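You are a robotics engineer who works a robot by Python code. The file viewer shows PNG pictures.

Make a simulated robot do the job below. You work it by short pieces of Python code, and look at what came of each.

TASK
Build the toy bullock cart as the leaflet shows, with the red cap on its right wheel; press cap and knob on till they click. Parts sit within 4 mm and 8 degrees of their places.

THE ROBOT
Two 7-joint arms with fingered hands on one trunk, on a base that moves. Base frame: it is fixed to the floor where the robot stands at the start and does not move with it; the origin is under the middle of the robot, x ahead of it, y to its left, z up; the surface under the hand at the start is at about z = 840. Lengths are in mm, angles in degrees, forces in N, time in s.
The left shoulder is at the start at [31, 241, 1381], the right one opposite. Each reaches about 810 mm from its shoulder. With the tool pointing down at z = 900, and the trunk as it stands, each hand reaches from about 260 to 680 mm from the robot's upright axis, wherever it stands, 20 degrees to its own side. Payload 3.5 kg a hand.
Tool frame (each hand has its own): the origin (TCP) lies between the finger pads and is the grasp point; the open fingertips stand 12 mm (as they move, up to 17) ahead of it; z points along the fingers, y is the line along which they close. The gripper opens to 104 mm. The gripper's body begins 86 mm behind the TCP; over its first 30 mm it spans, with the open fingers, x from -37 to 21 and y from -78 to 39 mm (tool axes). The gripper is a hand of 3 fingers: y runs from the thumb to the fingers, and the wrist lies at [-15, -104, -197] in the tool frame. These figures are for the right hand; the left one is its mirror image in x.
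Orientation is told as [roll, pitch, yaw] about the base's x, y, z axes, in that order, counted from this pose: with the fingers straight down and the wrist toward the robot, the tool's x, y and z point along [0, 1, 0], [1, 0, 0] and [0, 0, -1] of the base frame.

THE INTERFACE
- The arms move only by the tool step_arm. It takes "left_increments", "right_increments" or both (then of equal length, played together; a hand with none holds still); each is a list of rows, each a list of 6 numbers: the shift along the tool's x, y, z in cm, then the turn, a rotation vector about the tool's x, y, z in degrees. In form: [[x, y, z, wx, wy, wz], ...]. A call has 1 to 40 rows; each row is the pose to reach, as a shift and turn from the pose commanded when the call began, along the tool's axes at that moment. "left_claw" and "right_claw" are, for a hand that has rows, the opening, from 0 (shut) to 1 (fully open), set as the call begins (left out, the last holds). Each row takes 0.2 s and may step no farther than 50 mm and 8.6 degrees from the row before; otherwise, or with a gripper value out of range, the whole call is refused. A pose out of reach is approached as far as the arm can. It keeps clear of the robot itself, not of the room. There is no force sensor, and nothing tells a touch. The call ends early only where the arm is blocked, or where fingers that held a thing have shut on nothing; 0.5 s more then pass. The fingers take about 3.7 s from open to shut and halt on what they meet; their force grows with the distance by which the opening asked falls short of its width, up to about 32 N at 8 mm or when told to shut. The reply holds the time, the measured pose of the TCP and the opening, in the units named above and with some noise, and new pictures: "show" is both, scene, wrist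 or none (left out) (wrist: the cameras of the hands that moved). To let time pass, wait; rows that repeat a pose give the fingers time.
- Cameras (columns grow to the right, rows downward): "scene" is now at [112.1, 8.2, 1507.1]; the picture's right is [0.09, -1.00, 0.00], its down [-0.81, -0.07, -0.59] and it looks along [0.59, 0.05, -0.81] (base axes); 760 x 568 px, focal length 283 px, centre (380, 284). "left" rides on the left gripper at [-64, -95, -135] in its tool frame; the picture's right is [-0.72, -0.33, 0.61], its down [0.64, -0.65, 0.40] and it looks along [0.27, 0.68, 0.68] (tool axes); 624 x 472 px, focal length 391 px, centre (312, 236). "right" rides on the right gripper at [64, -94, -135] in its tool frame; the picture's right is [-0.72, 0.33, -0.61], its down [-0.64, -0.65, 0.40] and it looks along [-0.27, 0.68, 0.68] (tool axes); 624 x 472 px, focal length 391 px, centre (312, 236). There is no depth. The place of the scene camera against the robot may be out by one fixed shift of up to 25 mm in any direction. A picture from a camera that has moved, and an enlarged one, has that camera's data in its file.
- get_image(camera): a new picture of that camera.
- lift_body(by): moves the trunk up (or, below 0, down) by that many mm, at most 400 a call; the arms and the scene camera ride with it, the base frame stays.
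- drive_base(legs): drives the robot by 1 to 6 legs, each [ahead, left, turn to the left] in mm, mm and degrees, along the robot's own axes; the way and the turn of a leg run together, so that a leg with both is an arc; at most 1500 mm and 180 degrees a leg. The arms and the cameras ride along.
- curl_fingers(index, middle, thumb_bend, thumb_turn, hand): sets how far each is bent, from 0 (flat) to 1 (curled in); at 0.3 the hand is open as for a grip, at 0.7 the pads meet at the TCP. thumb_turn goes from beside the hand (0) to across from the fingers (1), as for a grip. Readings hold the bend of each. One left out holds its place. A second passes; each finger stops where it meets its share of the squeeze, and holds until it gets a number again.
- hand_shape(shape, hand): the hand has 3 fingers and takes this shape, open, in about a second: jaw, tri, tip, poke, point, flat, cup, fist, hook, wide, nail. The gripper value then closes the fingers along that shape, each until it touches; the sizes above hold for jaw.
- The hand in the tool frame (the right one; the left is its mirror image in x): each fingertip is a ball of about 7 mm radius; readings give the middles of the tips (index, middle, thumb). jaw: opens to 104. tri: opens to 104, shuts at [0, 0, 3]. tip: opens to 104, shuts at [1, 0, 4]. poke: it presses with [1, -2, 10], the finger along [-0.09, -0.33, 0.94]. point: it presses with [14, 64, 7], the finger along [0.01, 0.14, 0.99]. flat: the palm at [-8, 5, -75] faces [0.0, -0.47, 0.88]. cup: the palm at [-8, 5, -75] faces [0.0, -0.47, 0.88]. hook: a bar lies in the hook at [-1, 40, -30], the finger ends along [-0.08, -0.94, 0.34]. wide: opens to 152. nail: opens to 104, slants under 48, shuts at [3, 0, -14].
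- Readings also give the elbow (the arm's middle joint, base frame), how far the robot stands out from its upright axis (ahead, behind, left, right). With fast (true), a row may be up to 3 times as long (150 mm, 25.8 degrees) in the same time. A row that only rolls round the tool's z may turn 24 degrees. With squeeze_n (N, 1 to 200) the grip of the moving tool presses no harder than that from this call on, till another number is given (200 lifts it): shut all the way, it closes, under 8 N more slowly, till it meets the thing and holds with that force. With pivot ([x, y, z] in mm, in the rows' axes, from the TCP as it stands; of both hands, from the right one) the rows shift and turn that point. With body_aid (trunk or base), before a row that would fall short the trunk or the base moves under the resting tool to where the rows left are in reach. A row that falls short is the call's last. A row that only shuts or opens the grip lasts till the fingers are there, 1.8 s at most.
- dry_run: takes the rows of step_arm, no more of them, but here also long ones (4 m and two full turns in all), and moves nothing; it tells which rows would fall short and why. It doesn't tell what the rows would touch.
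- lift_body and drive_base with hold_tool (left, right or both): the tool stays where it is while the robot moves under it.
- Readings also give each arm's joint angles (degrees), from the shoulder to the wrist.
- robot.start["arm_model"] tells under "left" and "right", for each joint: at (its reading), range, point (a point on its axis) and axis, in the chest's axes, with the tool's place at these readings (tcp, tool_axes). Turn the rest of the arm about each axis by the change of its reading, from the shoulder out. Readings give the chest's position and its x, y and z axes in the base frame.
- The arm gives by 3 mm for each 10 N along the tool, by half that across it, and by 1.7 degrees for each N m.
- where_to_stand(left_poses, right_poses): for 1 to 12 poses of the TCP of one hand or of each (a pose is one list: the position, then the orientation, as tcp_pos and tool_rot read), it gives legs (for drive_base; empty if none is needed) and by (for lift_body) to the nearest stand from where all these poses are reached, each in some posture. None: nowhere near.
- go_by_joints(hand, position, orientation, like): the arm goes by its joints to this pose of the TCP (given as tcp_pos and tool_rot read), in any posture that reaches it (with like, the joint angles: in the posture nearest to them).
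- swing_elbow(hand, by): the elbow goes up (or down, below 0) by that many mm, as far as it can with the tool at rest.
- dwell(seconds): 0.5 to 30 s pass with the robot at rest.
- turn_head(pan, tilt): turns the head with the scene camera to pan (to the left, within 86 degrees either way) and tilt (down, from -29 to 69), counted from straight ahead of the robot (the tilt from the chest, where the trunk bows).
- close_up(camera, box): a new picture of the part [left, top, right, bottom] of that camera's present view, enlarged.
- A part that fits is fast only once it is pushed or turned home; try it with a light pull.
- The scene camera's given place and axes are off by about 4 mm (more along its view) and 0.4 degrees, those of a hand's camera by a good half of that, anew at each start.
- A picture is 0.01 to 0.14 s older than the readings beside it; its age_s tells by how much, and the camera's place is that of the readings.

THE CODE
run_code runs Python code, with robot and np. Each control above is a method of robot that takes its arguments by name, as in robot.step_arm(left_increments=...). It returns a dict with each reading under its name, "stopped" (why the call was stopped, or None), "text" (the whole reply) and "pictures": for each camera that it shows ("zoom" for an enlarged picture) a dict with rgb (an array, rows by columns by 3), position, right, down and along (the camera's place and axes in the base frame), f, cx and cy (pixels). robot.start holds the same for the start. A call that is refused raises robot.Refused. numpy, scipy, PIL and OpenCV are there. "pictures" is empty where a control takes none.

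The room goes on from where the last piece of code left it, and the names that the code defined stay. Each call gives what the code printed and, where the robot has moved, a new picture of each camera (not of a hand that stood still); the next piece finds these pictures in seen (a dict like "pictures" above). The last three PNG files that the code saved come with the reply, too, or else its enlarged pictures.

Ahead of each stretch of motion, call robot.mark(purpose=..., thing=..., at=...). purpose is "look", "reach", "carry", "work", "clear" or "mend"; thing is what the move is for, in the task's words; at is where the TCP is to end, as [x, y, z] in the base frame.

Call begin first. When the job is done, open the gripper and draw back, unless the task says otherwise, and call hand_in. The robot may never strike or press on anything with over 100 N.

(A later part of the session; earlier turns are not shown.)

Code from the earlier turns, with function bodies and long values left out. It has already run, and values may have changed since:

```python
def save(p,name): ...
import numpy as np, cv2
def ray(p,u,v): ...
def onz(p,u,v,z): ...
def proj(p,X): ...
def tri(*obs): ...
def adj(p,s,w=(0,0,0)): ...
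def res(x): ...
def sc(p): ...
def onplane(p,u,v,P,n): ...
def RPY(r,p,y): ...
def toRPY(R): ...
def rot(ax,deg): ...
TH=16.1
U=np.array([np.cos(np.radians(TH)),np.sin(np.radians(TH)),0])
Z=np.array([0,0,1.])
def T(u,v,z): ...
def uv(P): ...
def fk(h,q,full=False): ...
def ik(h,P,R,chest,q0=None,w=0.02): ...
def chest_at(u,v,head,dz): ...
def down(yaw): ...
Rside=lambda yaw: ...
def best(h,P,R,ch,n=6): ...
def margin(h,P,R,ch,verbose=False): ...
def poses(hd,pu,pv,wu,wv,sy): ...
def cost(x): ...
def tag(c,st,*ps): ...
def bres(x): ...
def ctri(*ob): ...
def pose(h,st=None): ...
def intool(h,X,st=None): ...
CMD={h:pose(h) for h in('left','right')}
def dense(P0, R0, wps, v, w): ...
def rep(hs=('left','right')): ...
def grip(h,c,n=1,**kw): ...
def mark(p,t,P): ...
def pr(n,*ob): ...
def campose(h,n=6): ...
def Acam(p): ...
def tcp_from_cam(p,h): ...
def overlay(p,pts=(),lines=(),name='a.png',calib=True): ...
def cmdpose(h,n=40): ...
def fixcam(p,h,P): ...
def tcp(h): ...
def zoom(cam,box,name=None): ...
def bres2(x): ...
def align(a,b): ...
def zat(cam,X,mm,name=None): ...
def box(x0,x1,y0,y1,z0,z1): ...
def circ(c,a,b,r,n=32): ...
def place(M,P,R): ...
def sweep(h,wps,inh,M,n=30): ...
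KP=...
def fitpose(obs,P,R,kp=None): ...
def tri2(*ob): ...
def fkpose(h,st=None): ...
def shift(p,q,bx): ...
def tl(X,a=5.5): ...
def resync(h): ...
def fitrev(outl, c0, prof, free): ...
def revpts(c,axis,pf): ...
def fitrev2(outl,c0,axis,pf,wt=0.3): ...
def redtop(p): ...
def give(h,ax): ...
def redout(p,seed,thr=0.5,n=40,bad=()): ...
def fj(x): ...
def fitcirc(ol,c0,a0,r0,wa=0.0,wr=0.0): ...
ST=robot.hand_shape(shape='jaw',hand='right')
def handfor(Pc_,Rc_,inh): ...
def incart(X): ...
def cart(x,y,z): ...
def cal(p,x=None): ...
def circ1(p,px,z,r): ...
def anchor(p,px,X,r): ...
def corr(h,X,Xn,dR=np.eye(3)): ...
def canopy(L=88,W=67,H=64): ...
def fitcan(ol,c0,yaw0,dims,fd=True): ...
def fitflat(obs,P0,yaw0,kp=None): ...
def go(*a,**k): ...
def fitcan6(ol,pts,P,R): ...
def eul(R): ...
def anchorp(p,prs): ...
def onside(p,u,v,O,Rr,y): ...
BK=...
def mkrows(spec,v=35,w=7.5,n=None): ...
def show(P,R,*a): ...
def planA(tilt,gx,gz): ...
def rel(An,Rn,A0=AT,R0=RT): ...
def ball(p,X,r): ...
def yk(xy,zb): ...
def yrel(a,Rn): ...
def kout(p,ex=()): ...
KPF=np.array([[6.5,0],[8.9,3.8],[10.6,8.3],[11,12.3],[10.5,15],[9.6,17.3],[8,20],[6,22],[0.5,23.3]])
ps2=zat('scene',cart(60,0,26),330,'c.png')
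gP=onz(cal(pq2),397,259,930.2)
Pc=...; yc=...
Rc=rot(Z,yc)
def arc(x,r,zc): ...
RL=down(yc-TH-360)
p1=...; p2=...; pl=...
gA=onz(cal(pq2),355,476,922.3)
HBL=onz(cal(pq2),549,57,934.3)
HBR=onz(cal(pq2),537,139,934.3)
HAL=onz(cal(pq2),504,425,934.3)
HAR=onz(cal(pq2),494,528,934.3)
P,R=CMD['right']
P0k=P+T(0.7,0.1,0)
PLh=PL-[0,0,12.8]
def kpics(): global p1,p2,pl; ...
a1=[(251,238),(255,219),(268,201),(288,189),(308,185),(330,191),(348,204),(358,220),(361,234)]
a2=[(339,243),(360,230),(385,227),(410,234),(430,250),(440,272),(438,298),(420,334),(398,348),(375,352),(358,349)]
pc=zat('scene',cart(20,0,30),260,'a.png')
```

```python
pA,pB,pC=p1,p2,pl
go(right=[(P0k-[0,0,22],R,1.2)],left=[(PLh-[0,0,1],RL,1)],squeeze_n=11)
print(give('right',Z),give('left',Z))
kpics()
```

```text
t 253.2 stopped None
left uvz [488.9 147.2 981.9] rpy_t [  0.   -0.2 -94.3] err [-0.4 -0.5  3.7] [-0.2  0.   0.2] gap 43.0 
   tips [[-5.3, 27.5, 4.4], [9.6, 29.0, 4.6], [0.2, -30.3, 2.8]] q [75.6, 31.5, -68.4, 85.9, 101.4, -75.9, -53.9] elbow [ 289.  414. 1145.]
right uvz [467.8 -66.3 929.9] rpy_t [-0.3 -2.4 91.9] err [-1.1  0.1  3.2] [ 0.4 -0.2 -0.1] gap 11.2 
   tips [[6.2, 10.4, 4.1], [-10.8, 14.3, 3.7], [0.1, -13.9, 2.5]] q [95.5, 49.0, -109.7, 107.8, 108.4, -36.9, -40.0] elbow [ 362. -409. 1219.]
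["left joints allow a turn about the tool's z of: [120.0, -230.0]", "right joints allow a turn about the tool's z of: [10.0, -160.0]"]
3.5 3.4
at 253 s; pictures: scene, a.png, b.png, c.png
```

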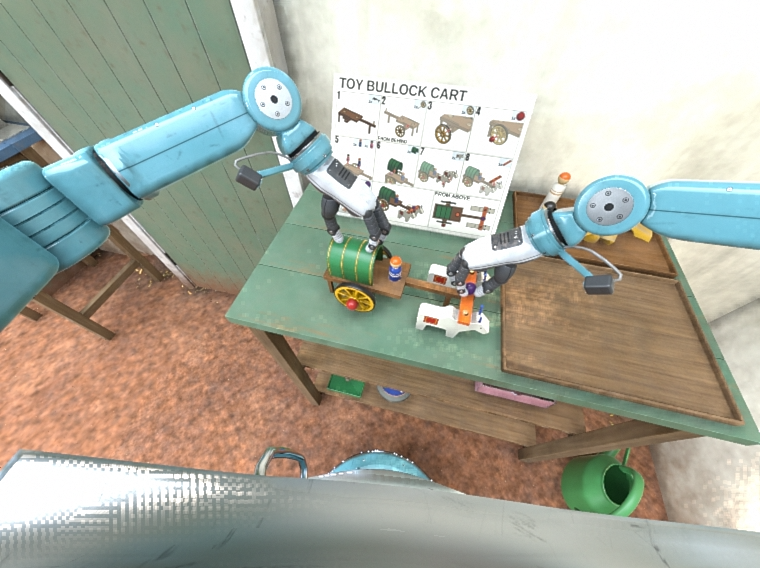

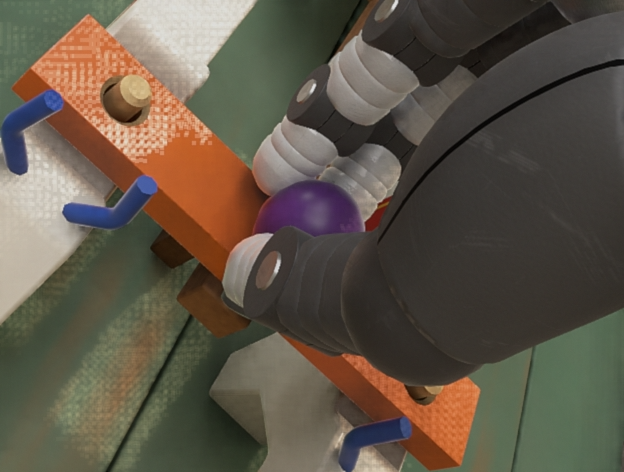

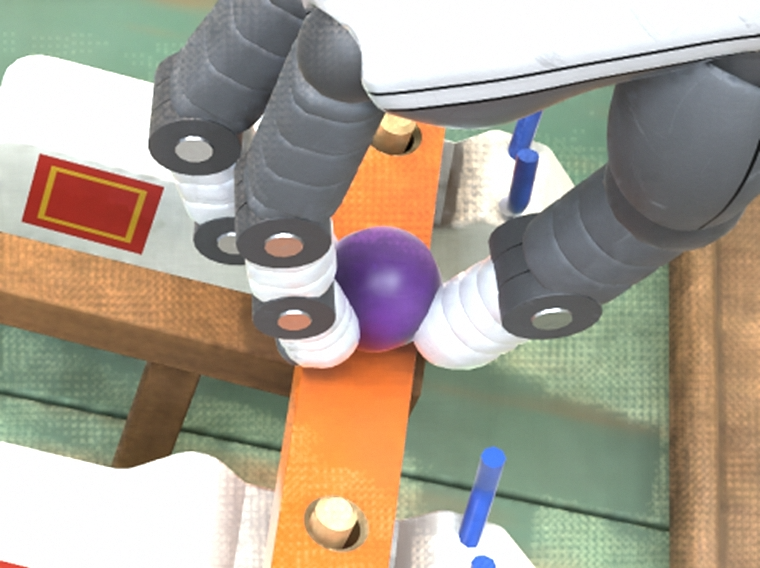

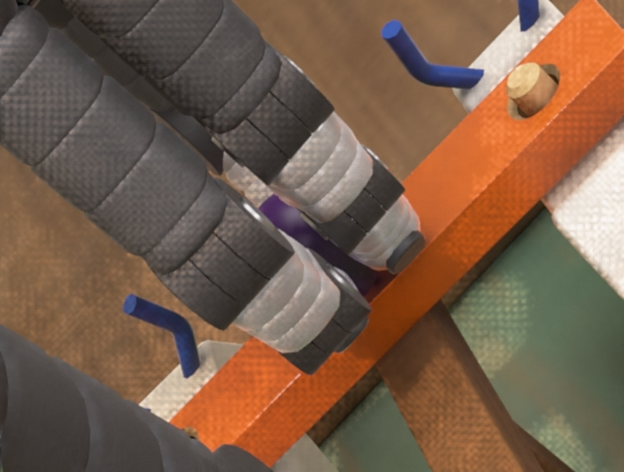

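```python
pA,pB,pC=p1,p2,pl
go(right=[(P0k-[0,0,24],R,1.0)])
g=give('right',Z);print('press give',g,give('left',Z))
pB2=zat('scene',gP,140,None)
print('knob',shift(pB,pB2,(350,222,445,290)),'finger',shift(pB,pB2,(250,295,335,340)))
zn=24-g   # unloaded height of the hand
mark('work','purple knob',P0k-[0,0,zn-5])
go(right=[(P0k-[0,0,zn],R,2.2),(P0k-[0,0,zn-5],R,1.7)])
print('pull give',give('right',Z),give('left',Z))
kpics()
print('knob',shift(pB,p2,(350,222,445,290)),'pole',shift(pB,p2,(100,300,230,420)),'yoke',shift(pB,p2,(262,400,420,480)),'bullock',shift(pB,p2,(10,140,150,260)))
```

```text
t 253.9 stopped None
right uvz [467.  -65.2 928.4] rpy_t [-0.3 -2.4 92. ] err [-1.8  1.3  3.7] [ 0.4 -0.2 -0. ] gap 11.8 
   tips [[6.5, 8.8, 3.4], [-10.8, 14.3, 3.7], [0.1, -13.9, 2.5]] q [95.2, 49.0, -109.7, 107.7, 108.3, -36.7, -40.0] elbow [ 364. -409. 1217.]
["right joints allow a turn about the tool's z of: [10.0, -160.0]"]
press give 3.8 3.0
knob (array([0, 0]), 0.99) finger (array([0, 8]), 0.99)
t 255.6 stopped None
right uvz [468.5 -64.9 932.4] rpy_t [-0.1 -2.1 91.9] err [-0.4  1.6 -1.1] [ 0.1 -0.  -0.1] gap 11.6 
   tips [[5.6, 10.0, 4.7], [-10.7, 15.4, 3.8], [0.1, -13.9, 2.5]] q [95.6, 49.1, -109.4, 108.0, 108.2, -37.3, -39.4] elbow [ 361. -407. 1219.]
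["right joints allow a turn about the tool's z of: [10.0, -160.0]"]
pull give -1.2 3.3
knob (array([  1, -12]), 0.96) pole (array([ 1, -9]), 0.94) yoke (array([-2,  0]), 0.97) bullock (array([-1,  0]), 0.99)
at 256 s; pictures: scene, a.png, b.png, c.png
```

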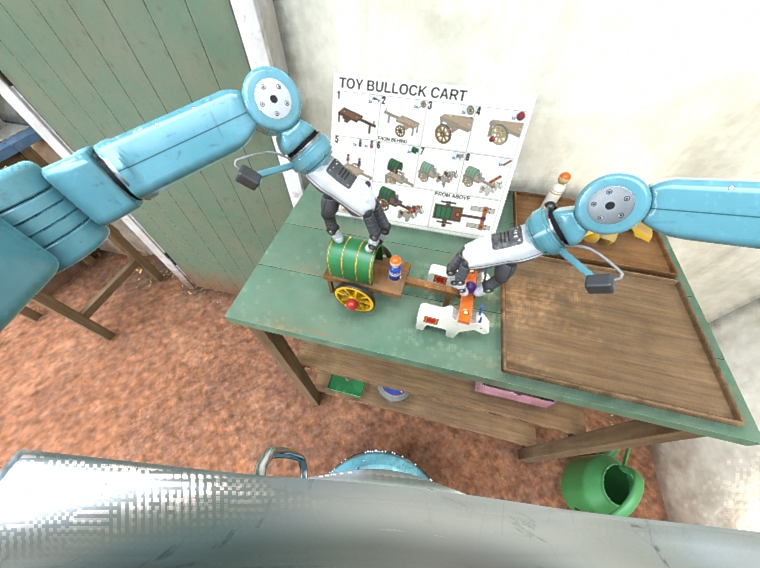

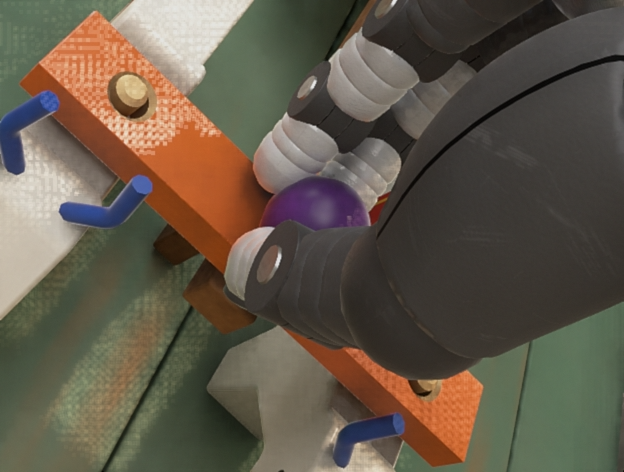

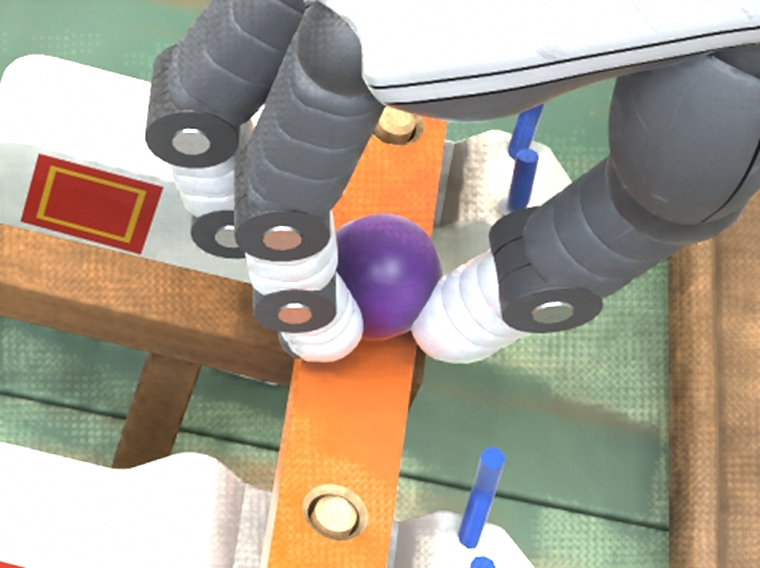

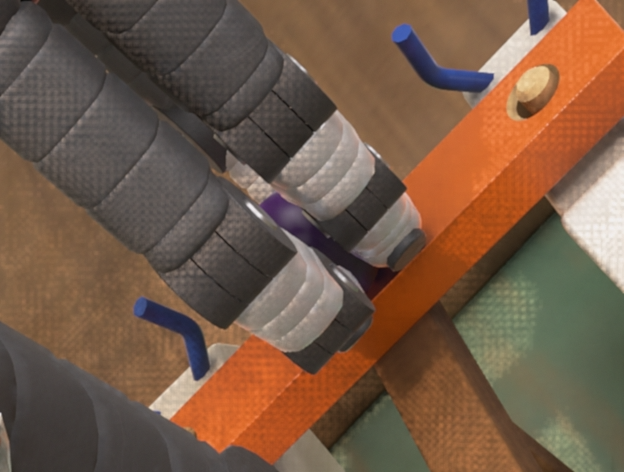

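```python
mark('work','purple knob',gP*[1,1,0]+[0,0,940])
go(right=[(P0k-[0,0,zn-0.3],R,2.4)])
Pn_=gP*[1,1,0]+[0,0,943.3]-R@[-2.5,1.5,3.7];show(Pn_,R)
go(right=[(P0k-[0,0,zn-0.6],R,0.3),(P0k-[0,0,zn-1.5],R,1),(P0k+T(1.5,-0.5,-8),R,6),(Pn_+[0,0,6],R,7)],rc=0.24)
p0=zat('scene',gP,140,'a.png')
p3=zat('right',gP,70,'b.png')
pl=zat('left',gP,70,'c.png')
```

```text
t 256.6 stopped None
right uvz [467.5 -65.9 930.9] rpy_t [-0.1 -2.1 91.9] err [-1.4  0.5  2.1] [ 0.1 -0.  -0.1] gap 11.6 
   tips [[5.6, 10.0, 4.7], [-10.8, 14.9, 3.9], [0.1, -13.9, 2.5]] q [95.2, 49.1, -109.4, 107.8, 108.1, -37.1, -39.7] elbow [ 362. -409. 1216.]
["right joints allow a turn about the tool's z of: [10.0, -160.0]"]
[470.7 -68.4 946.9] [-0.1 -2.  92. ] z [ 0.    0.03 -1.  ] y [-0.03  1.    0.03] ()
t 259.4 stopped None
right uvz [470.3 -68.4 952.9] rpy_t [-0.1 -2.1 91.9] err [-0.4  0.  -0. ] [ 0.1 -0.  -0.1] gap 23.3 
   tips [[5.2, 18.1, 3.8], [-11.6, 20.4, 4.1], [0.2, -20.7, 3.0]] q [97.3, 50.3, -107.6, 108.8, 109.5, -40.1, -39.0] elbow [ 361. -412. 1227.]
["right joints allow a turn about the tool's z of: [10.0, -160.0]"]
at 259 s; pictures: scene, right, a.png, b.png, c.png
```

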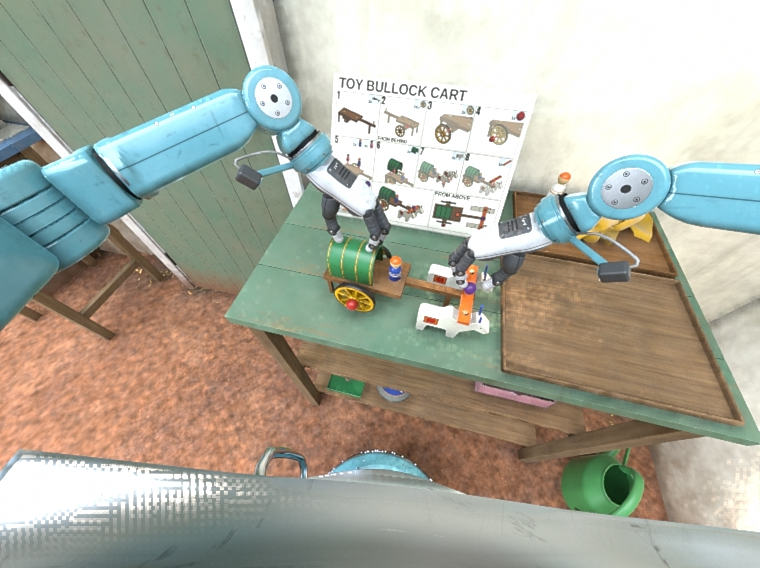

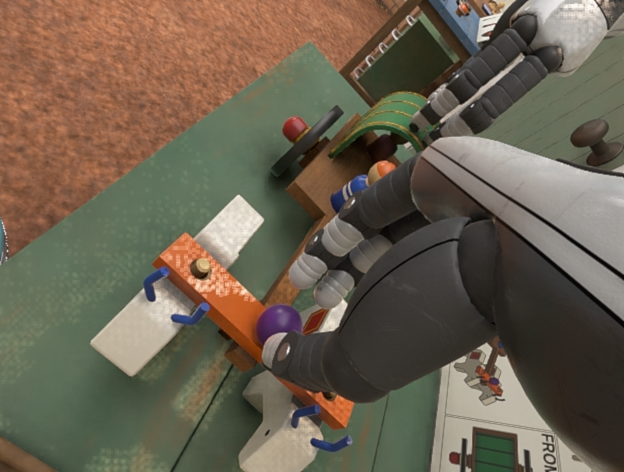

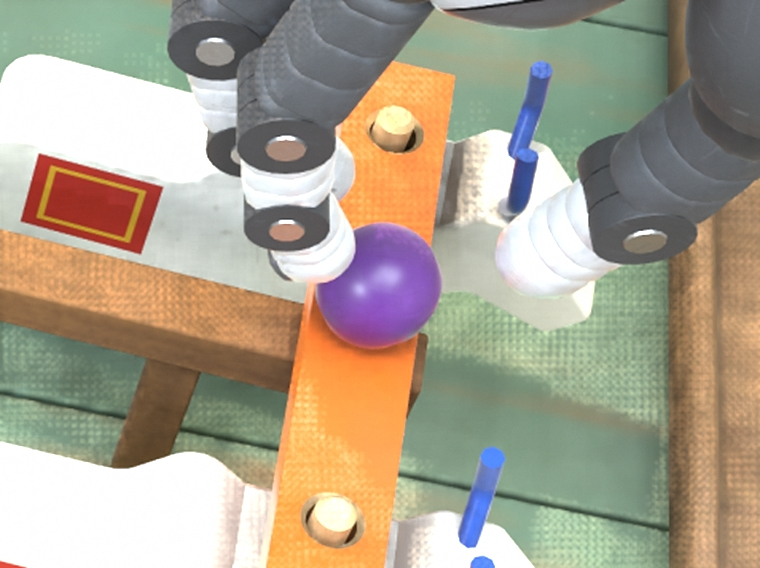

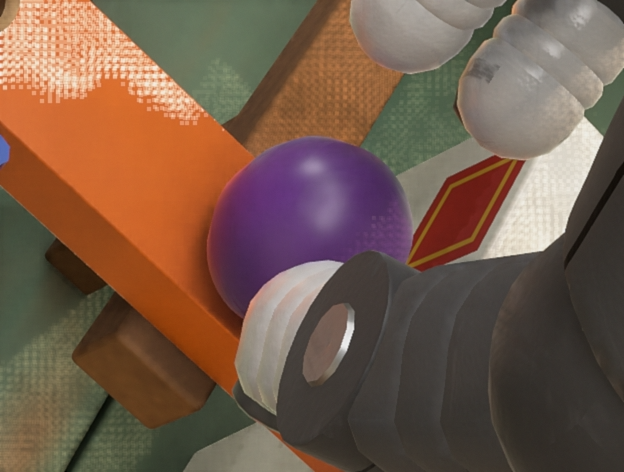

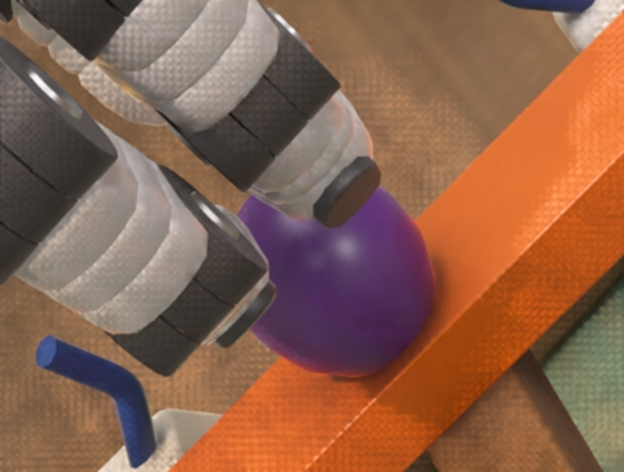

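```python
anchorp(p0,[(gA,335,513),(HBR,526,158),(HAL,492,459),(HBL,541,70)])
a1=[(207,245),(212,212),(228,182),(255,156),(285,141),(315,136),(348,142),(378,158),(400,186),(411,220),(409,255),(238,315),(218,288)]
a2=[(357,230),(385,223),(410,230),(431,247),(441,275),(439,302),(422,330),(400,344),(375,348),(348,342),(327,323),(316,296)]
b,ax=fitrev2([(p3,a1),(p0,a2)],gP-[0,0,12],Z,KPF,wt=1);print(uv(b-gP),b[2],uv(ax))
kc=R.T@(b+[0,0,12.3]-tcp('right'));print('centre in tool',kc)
print('knob',shift(pB,p0,(370,222,445,290)),'pole',shift(pB,p0,(100,300,230,420)))
grip('right',0.0,squeeze_n=200)
tp=np.array(ST['right_fingertips'])
p2=zat('scene',gP+[0,0,10],112,'a.png')
p3=zat('right',gP+[0,0,10],70,'b.png')
pl=zat('left',gP+[0,0,10],70,'c.png')
```

```text
scene bias [ 0.5 -0.3 -0.6] [0.1, 0.2, 0.0, 0.3]
res 0.83
[  0.89   0.08 -12.26] 917.9354247531276 [ 0. -0.  1.]
centre in tool [-3.31  1.1  22.58]
knob (array([ 0, -5]), 0.94) pole (array([ 0, -1]), 0.96)
t 260.9 stopped None
right uvz [470.1 -68.2 952.8] rpy_t [-0.1 -2.1 91.9] err [-0.6  0.2 -0.1] [ 0.1 -0.  -0.1] gap 0.1 
   tips [[6.3, 3.8, 4.7], [-10.9, 1.8, 2.9], [-1.0, -4.4, 1.0]] q [97.3, 50.2, -107.6, 108.8, 109.5, -40.1, -39.0] elbow [ 361. -412. 1227.]
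["right joints allow a turn about the tool's z of: [10.0, -160.0]"]
at 261 s; pictures: scene, right, a.png, b.png, c.png
```

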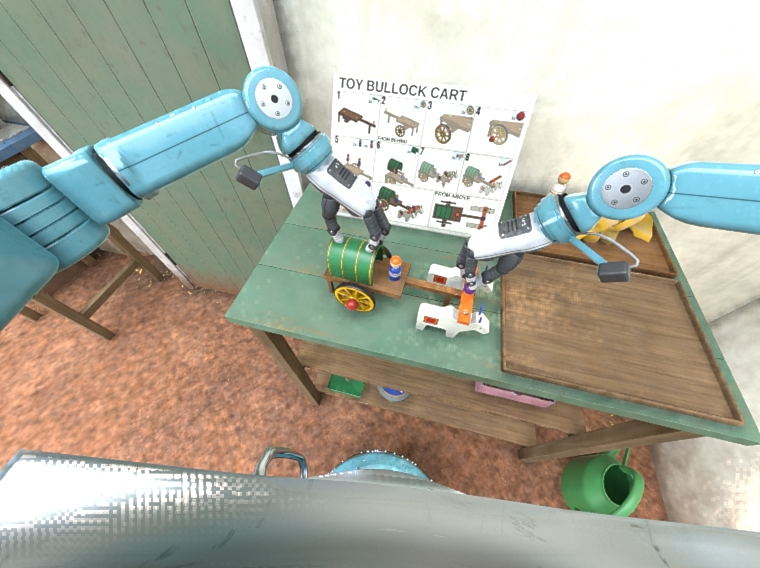

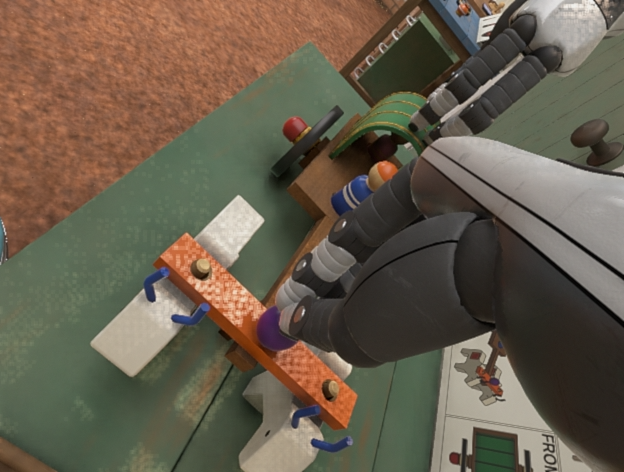

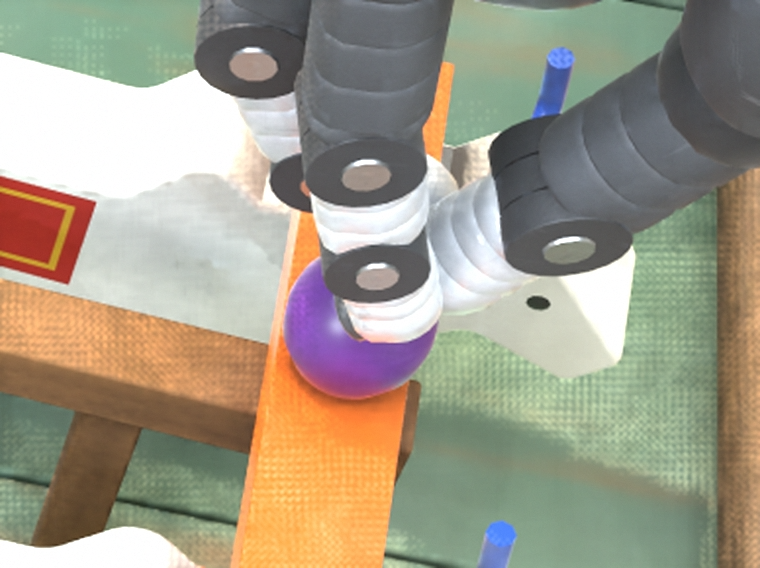

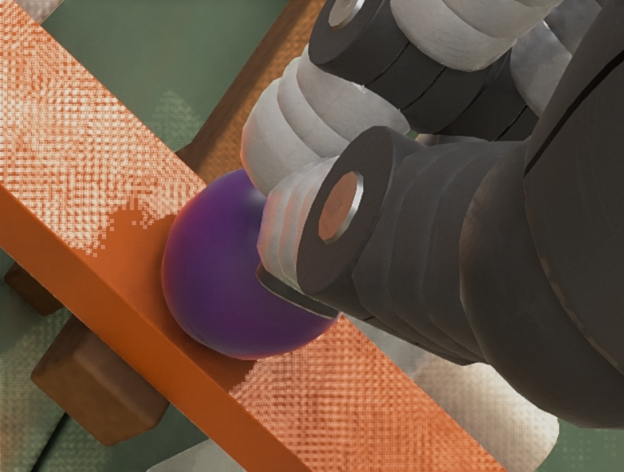

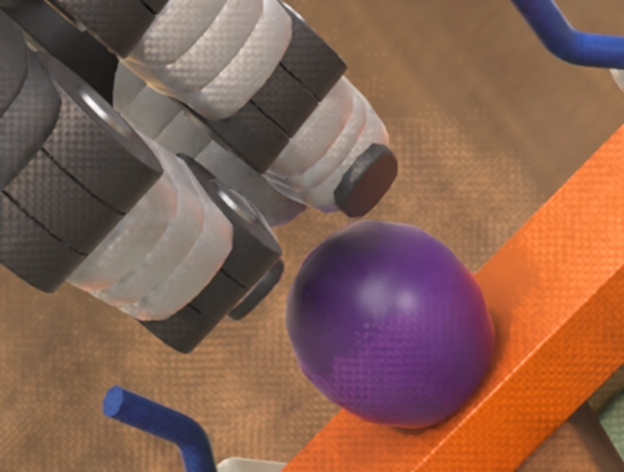

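```python
P,R=CMD['right'];Pq=P+T(0.4,0,0)
pR=zat('scene',gP,140,None)
go(right=[(Pq-[0,0,10],R,2.0)])
g=give('right',Z);print('give',g,give('left',Z))
p2=zat('scene',gP,140,'a.png')
print('knob',shift(pR,p2,(312,300,380,352)),'pole',shift(pR,p2,(100,300,230,420)))
p3=zat('right',gP+[0,0,5],70,'b.png')
pl=zat('left',gP+[0,0,5],70,'c.png')
```

```text
t 262.9 stopped None
right uvz [471.8 -66.8 946.8] rpy_t [-0.4 -2.3 91.9] err [0.7 1.7 3.9] [ 0.3 -0.3 -0.1] gap 0.1 
   tips [[7.6, 0.3, 3.3], [-11.6, -0.8, 0.8], [-0.8, -6.5, 1.5]] q [97.2, 49.5, -108.9, 108.0, 109.8, -38.6, -40.0] elbow [ 363. -409. 1225.]
["right joints allow a turn about the tool's z of: [10.0, -160.0]"]
give 3.4 2.7
knob (array([-1,  1]), 0.97) pole (array([0, 0]), 0.99)
at 263 s; pictures: scene, right, a.png, b.png, c.png
```

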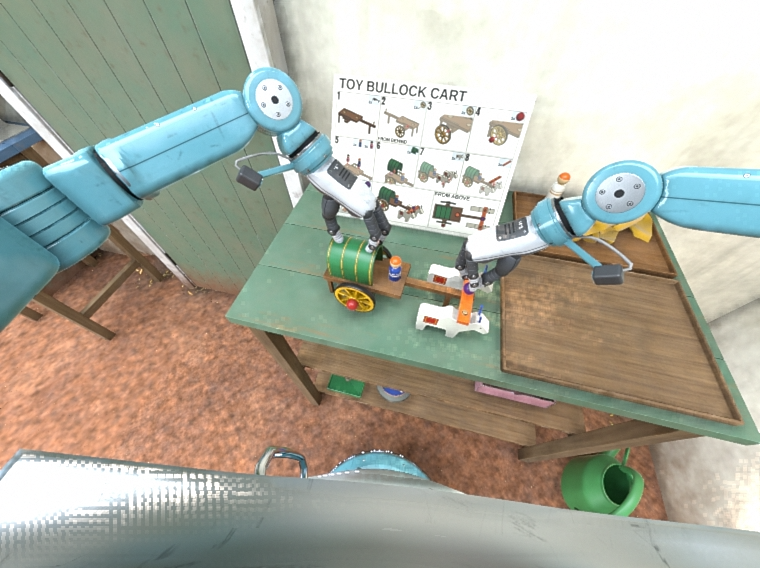

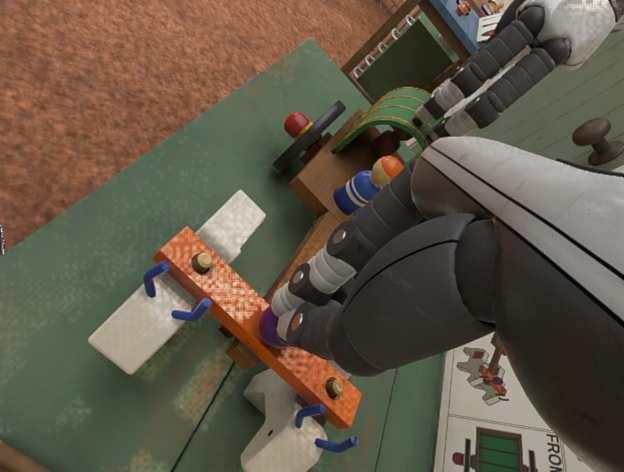

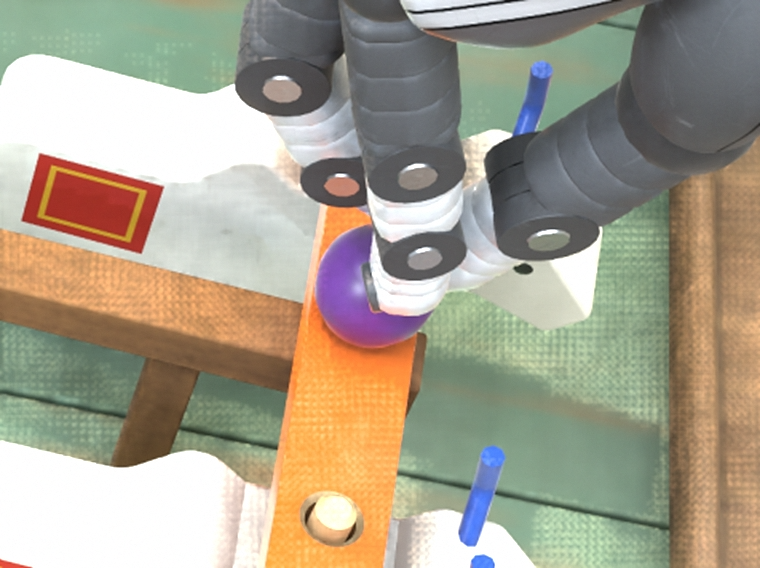

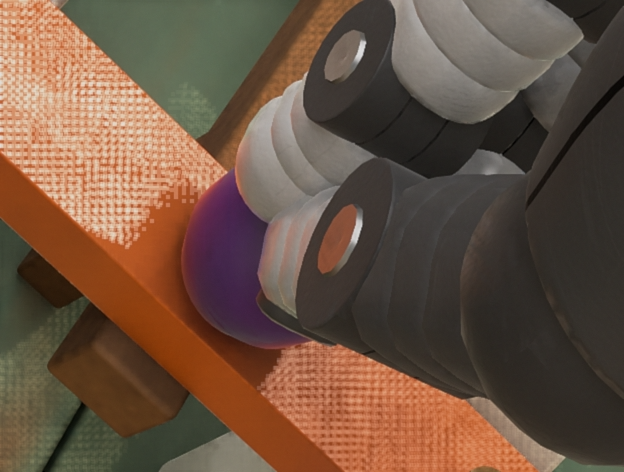

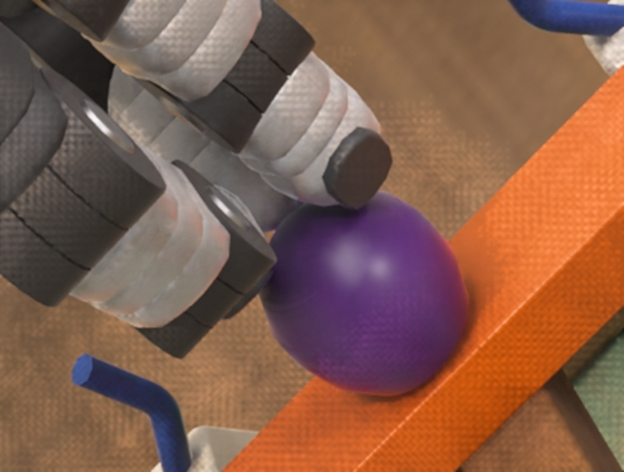

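```python
KC=b+[0,0,12.0]
anchorp(pl,[(KC,366,292),(HBR,83,370)]);anchorp(p2,[(KC,378,286),(HAL,492,457),(HBL,541,70)]);anchorp(p3,[(KC,283,250)])
P,R=tcp('right'),CMD['right'][1]
for nm,ob in(('nail',((p2,371,287),(pl,358,167))),('DIP',((p2,424,258),(p3,346,55))),):
    X,e=ctri(*ob);print(nm,uv(X-KC).round(1),e,(R.T@(X-P)).round(1))
for nm,u,v in(('DIP',424,258),('PIP',417,176)):
    X=onplane(cal(p2),u,v,P+R@[14.3,0,0],R[:,0]);print(nm,(R.T@(X-P)).round(1))
print(uv(P-KC))
R2=rot(U,-17)@R
nl=np.array([-2.3,7.0,10.0])
P2=KC+T(0,2.0,12.5)-R2@nl;show(P2,R2)
go(right=[(CMD['right'][0]+[0,0,8],R),(P2+[0,0,2],R2),(P2-[0,0,10],R2)],dry=True);
```

```text
left bias [-0.2 -4.4  1.8] [0.9, 0.8]
scene bias [ 0.5 -0.2 -0.4] [0.8, 0.4, 0.4]
right bias [-0.9  0.2 -0.3] [0.0]
nail [-10.8   4.1  12.5] [0.2, 0.2] [9.7 4.3 3.6]
DIP [-17.1  -0.2  31.6] [0.2, 0.2] [ 16.1   1.  -15.7]
DIP [ 14.3   0.2 -13.1]
PIP [ 14.3   8.  -34.6]
[-0.97 -0.04 15.92]
[472.  -68.9 953.9] [ 0.5 15.  92.1] z [-0.   -0.26 -0.97] y [-0.03  0.97 -0.26] ()
4 rows: every row is in reach
right fingertips at the last pose, as now bent (base frame): [[466.0, 62.0, 942.0], [483.0, 67.0, 944.0], [475.0, 59.0, 944.0]]
at 263 s; pictures: scene
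```

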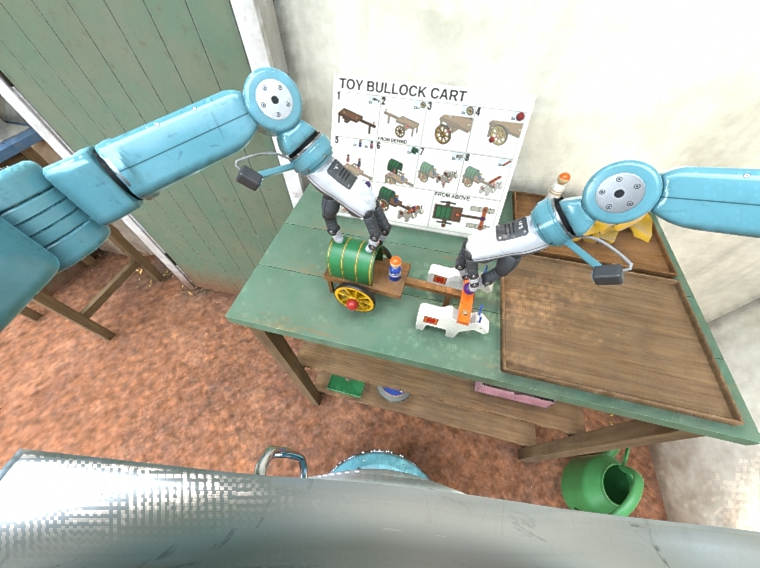

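```python
Pc0,R=CMD['right'];m=np.array([-2.3,2.8,3.8]);M0=Pc0+R@m;print(uv(M0-KC))
wp=[]
for f in(0.25,0.5,0.75,1.0):
    Rf=rot(U,-17*f)@R;wp.append((M0+T(-0.4*f,0,0.8*np.sin(np.pi*f))-Rf@m,Rf))
wp.append((wp[-1][0]-[0,0,3.5],Rf,1.2))
mark('work','purple knob',wp[-1][0])
go(right=wp,w=3.5)
g=give('right',Z);print('give',g,give('left',Z))
p2=zat('scene',gP,140,'a.png')
print('knob',shift(pR,p2,(340,320,420,352)),'pole',shift(pR,p2,(100,300,230,420)))
p3=zat('right',gP+[0,0,5],70,'b.png')
pl=zat('left',gP+[0,0,5],70,'c.png')
```

```text
[-0.74  1.21  9.31]
t 264.9 stopped None
right uvz [470.  -63.4 947.5] rpy_t [ 0.2 14.7 92.3] err [-0.7  3.8  7.3] [ 0.3 -0.3  0.3] gap 0.1 
   tips [[7.6, 3.0, 4.1], [-10.4, -2.1, -0.5], [-0.1, -5.3, 1.0]] q [105.7, 37.4, -115.3, 105.9, 101.6, -48.5, -22.6] elbow [ 389. -357. 1264.]
["right joints allow a turn about the tool's z of: [170.0, -160.0]"]
give 6.4 3.3
knob (array([ 66, 103]), 0.64) pole (array([ 1, -7]), 0.95)
at 265 s; pictures: scene, right, a.png, b.png, c.png
```

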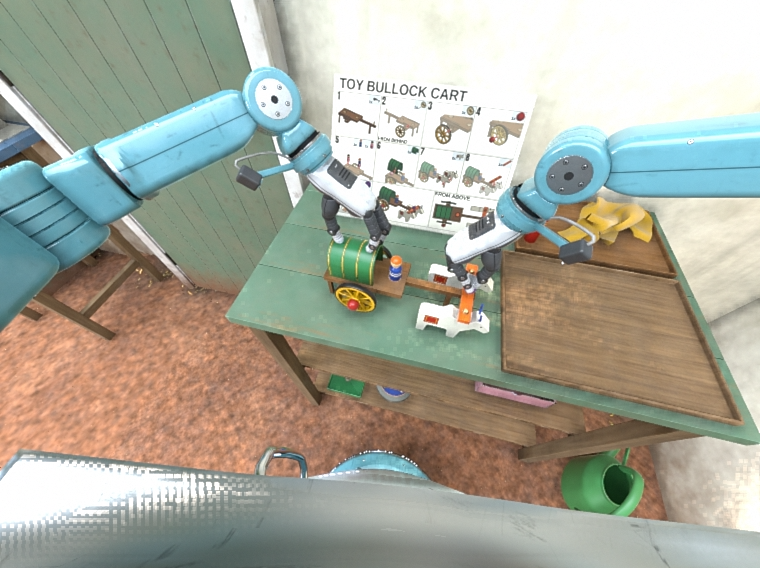

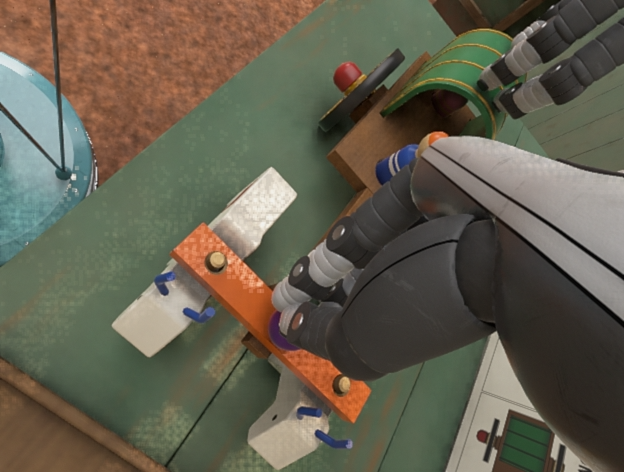

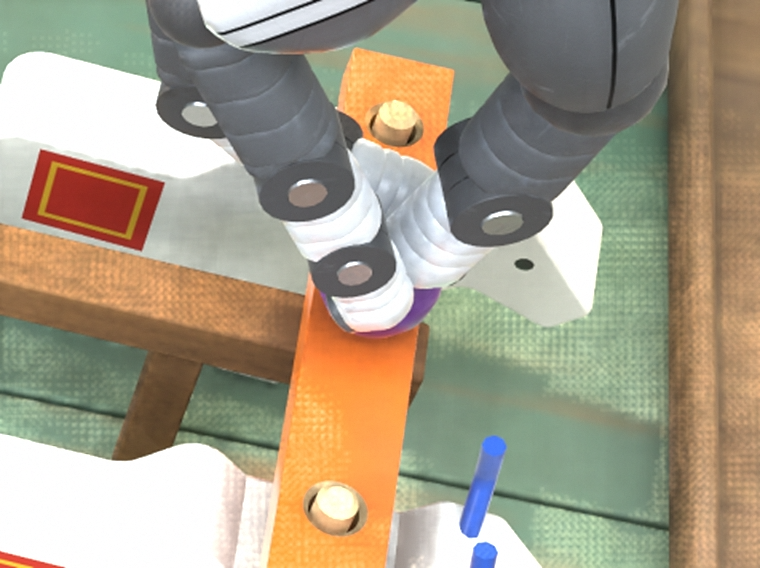

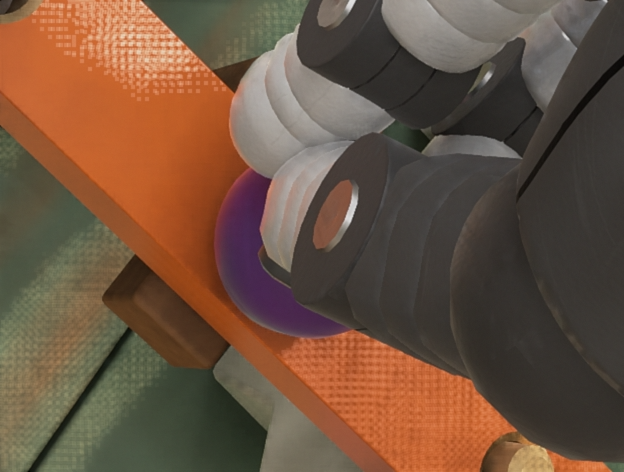

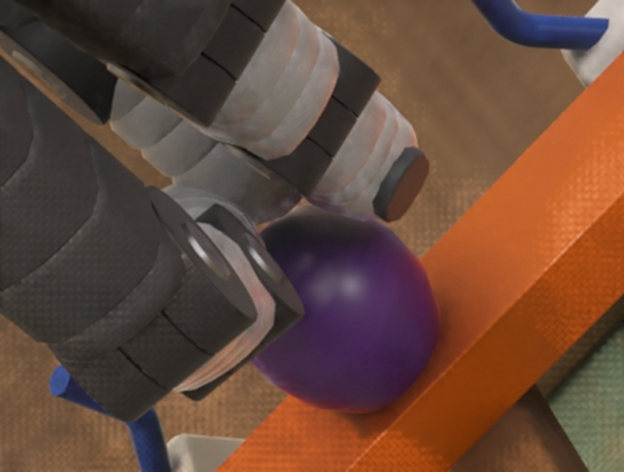

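```python
P,R=CMD['right'];PLc,RLc=CMD['left']
ER=T(480,-215,1000);EL=T(475,270,1030)
mark('clear','toy bullock cart',ER)
go(right=[(P+T(0,2.5,7),R,2.6),(P+T(0,2.5,22),R,8)])
wr=[(P+T(0,-10,55),rot(U,6)@R,18),(ER,down(92),30)]
wl=[(PLc+[0,0,8],RLc,5),(PLc+T(0,8,34),RLc,14),(EL,down(-80),30)]
go(right=wr,left=wl,rc=0.6,lc=0.6)
f1=zat('scene',cart(80,0,26),400,'a.png')
f2=zat('scene',T(474,-50,900),200,'b.png')
f3=zat('right',T(474,-60,905),200,'c.png')
```

```text
t 266.6 stopped None
right uvz [470.1 -64.5 962.8] rpy_t [ 0.6 15.  92.1] err [-0.6  0.2  0.6] [-0.   0.1  0. ] gap 0.1 
   tips [[4.6, -0.1, 2.2], [-13.1, 1.6, 2.6], [-4.2, -0.2, -2.4]] q [107.2, 38.0, -113.9, 106.5, 103.1, -50.9, -22.6] elbow [ 387. -361. 1269.]
["right joints allow a turn about the tool's z of: [170.0, -160.0]"]
t 269.0 stopped None
left uvz [ 473.5  269.6 1031.3] rpy_t [ -0.1   0.  -79.9] err [-1.5 -0.4  1.3] [-0.   0.1  0.1] gap 63.1 
   tips [[-5.5, 37.3, 3.6], [10.8, 38.9, 4.3], [-0.6, -40.2, 3.8]] q [76.2, 51.1, -62.0, 93.8, 106.1, -78.2, -49.1] elbow [ 220.  490. 1170.]
right uvz [ 480.7 -214.7 1000.5] rpy_t [-0.1 -0.2 92.1] err [0.7 0.3 0.5] [ 0.2 -0.1  0.1] gap 61.4 
   tips [[6.5, 37.9, 4.2], [-12.1, 37.8, 4.6], [0.4, -40.0, 3.1]] q [103.3, 71.0, -105.2, 106.6, 121.9, -59.1, -60.3] elbow [ 278. -486. 1238.]
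["left joints allow a turn about the tool's z of: [130.0, -200.0]", "right joints allow a turn about the tool's z of: [180.0, -150.0]"]
at 269 s; pictures: scene, right, left, a.png, b.png, c.png
```

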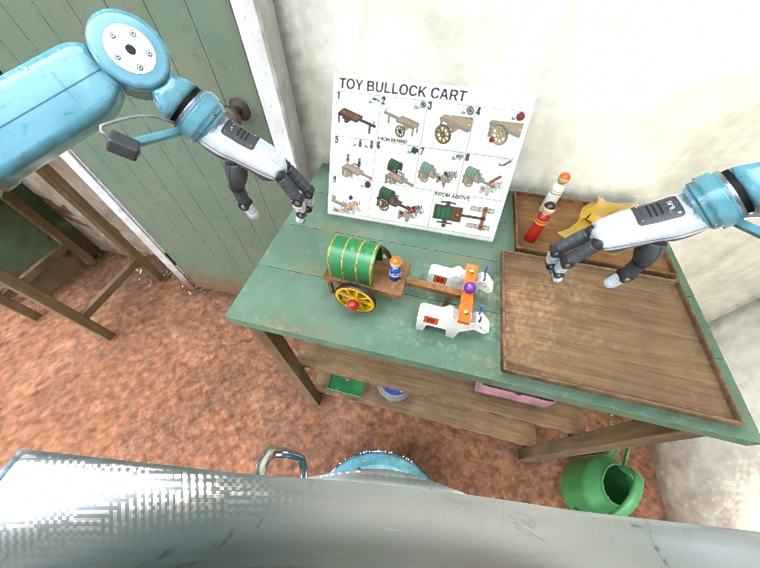

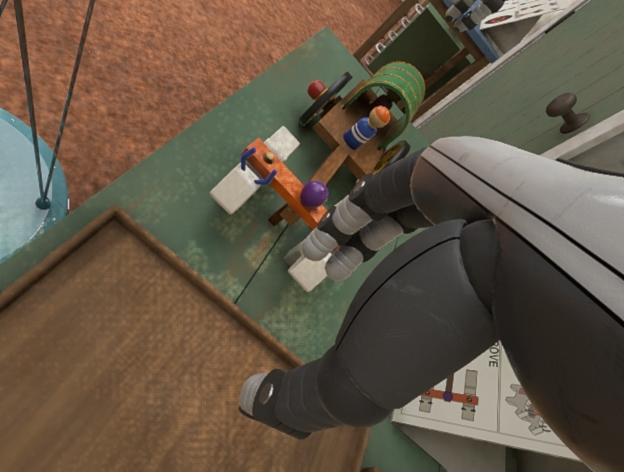

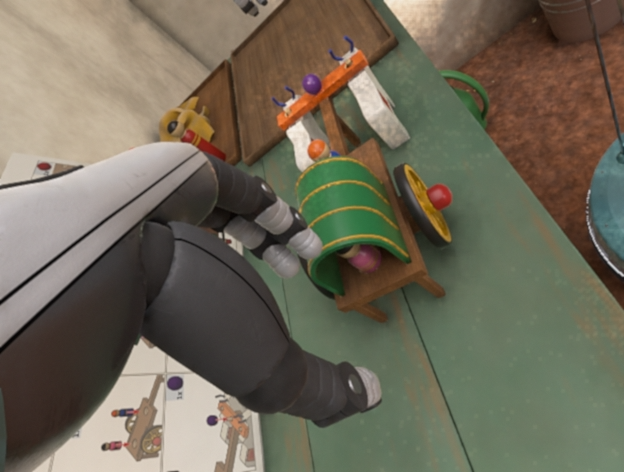

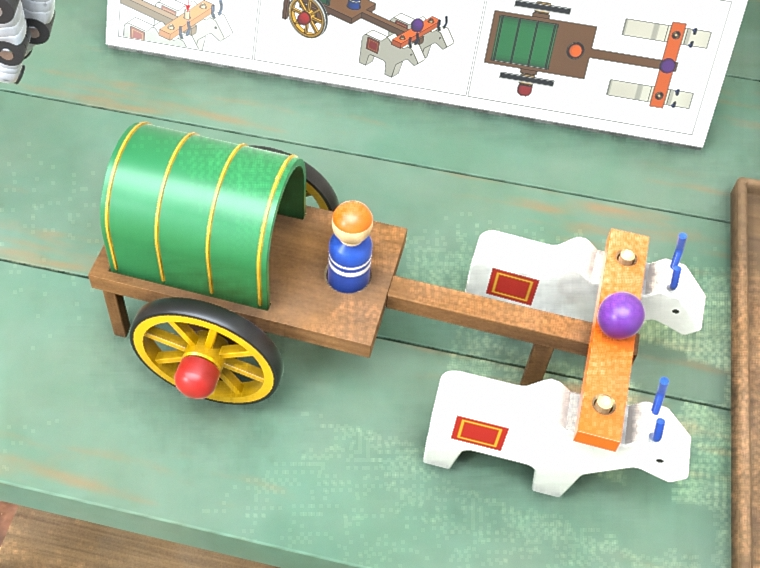

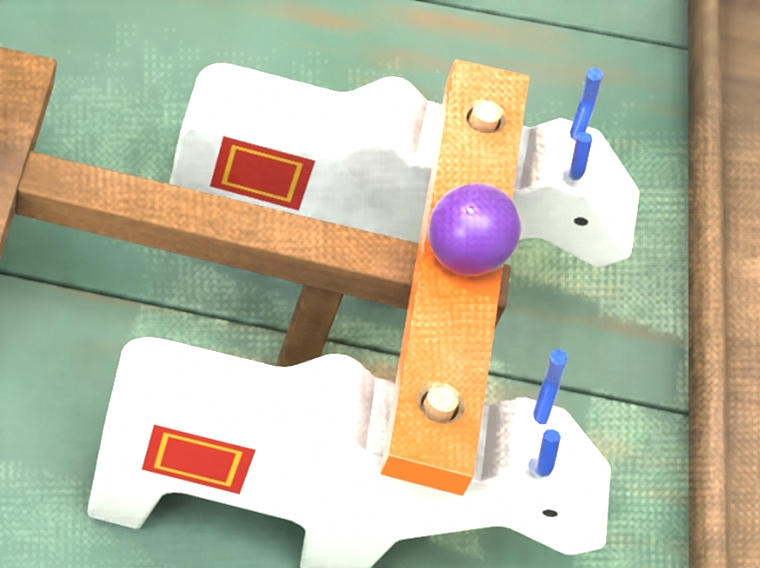

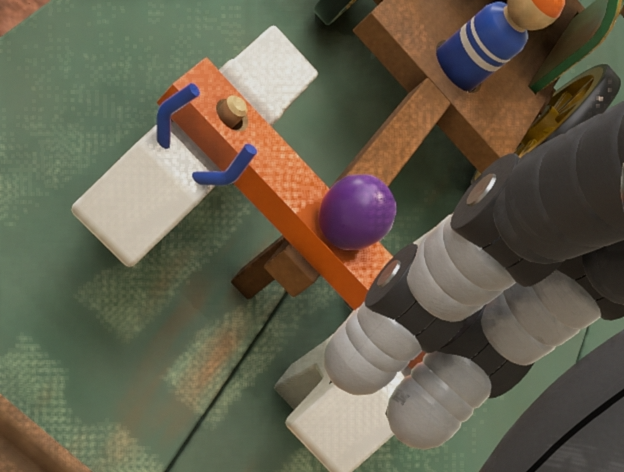

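```python
a1=[(319,215),(326,190),(345,177),(365,174),(385,184),(396,205),(392,228),(375,245),(352,251),(330,241)]
a2=[(429,230),(436,204),(455,188),(478,184),(500,190),(516,207),(521,232),(512,257),(492,272),(470,276),(447,268),(433,250)]
b,ax=fitrev2([(f3,a1),(f2,a2)],gP-[0,0,12],Z,KPF,wt=1);print('knob base',uv(b))
u_,v_=proj(cal(f2),b*[1,1,0]+[0,0,930.3])
Pc,yc=fitflat([('dFLt',f1,407,229),('dFRt',f1,372,343),('dFRb',f1,370,357),('dRRt',f1,89,275),('peg',f2,u_,v_)],Pc,yc);Rc=rot(Z,yc);print('cart',uv(Pc),yc-TH)
for nm,ob,sy in(('B',[('peg',f2,487,110),('hornL',f2,594,75),('hornR',f2,584,138),('eyeR',f2,581,221),('pRT',f2,223,137),('pFT',f2,315,160),('pFB',f2,299,210),('pRB',f2,210,186)],46),('A',[('peg',f2,443,397),('hornL',f2,559,357),('hornR',f2,551,437),('eyeR',f2,550,513),('pRT',f2,153,426),('pFT',f2,256,449),('pFB',f2,239,494),('pRB',f2,142,469)],-46)):
    t=cart(199.5,sy,-41);a,y=fitflat(ob,t,yc,BK);print(nm,'off',(Rc.T@(a-t)).round(1),'yaw',round(y-yc,1))
g1=zat('left',cart(-20,0,35),170,'a.png')
g2=zat('right',cart(30,0,35),190,'b.png')
g3=zat('scene',cart(20,-10,35),200,'c.png')
```

```text
res 1.11
knob base [475.75 -66.89 917.86]
res [0.6 1.1 0.5 1.2 0.8]
cart [489.19 132.57 881.  ] 266.38544392874564
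res [0.3 0.3 0.2 0.1 0.3 0.1 0.3 0.1]
B off [ 0.5 -2.4  0. ] yaw -2.6
res [0.5 0.3 0.1 0.3 0.3 0.2 0.4 0. ]
A off [-0.3 -2.4  0. ] yaw 0.9
at 269 s; pictures: a.png, b.png, c.png
```

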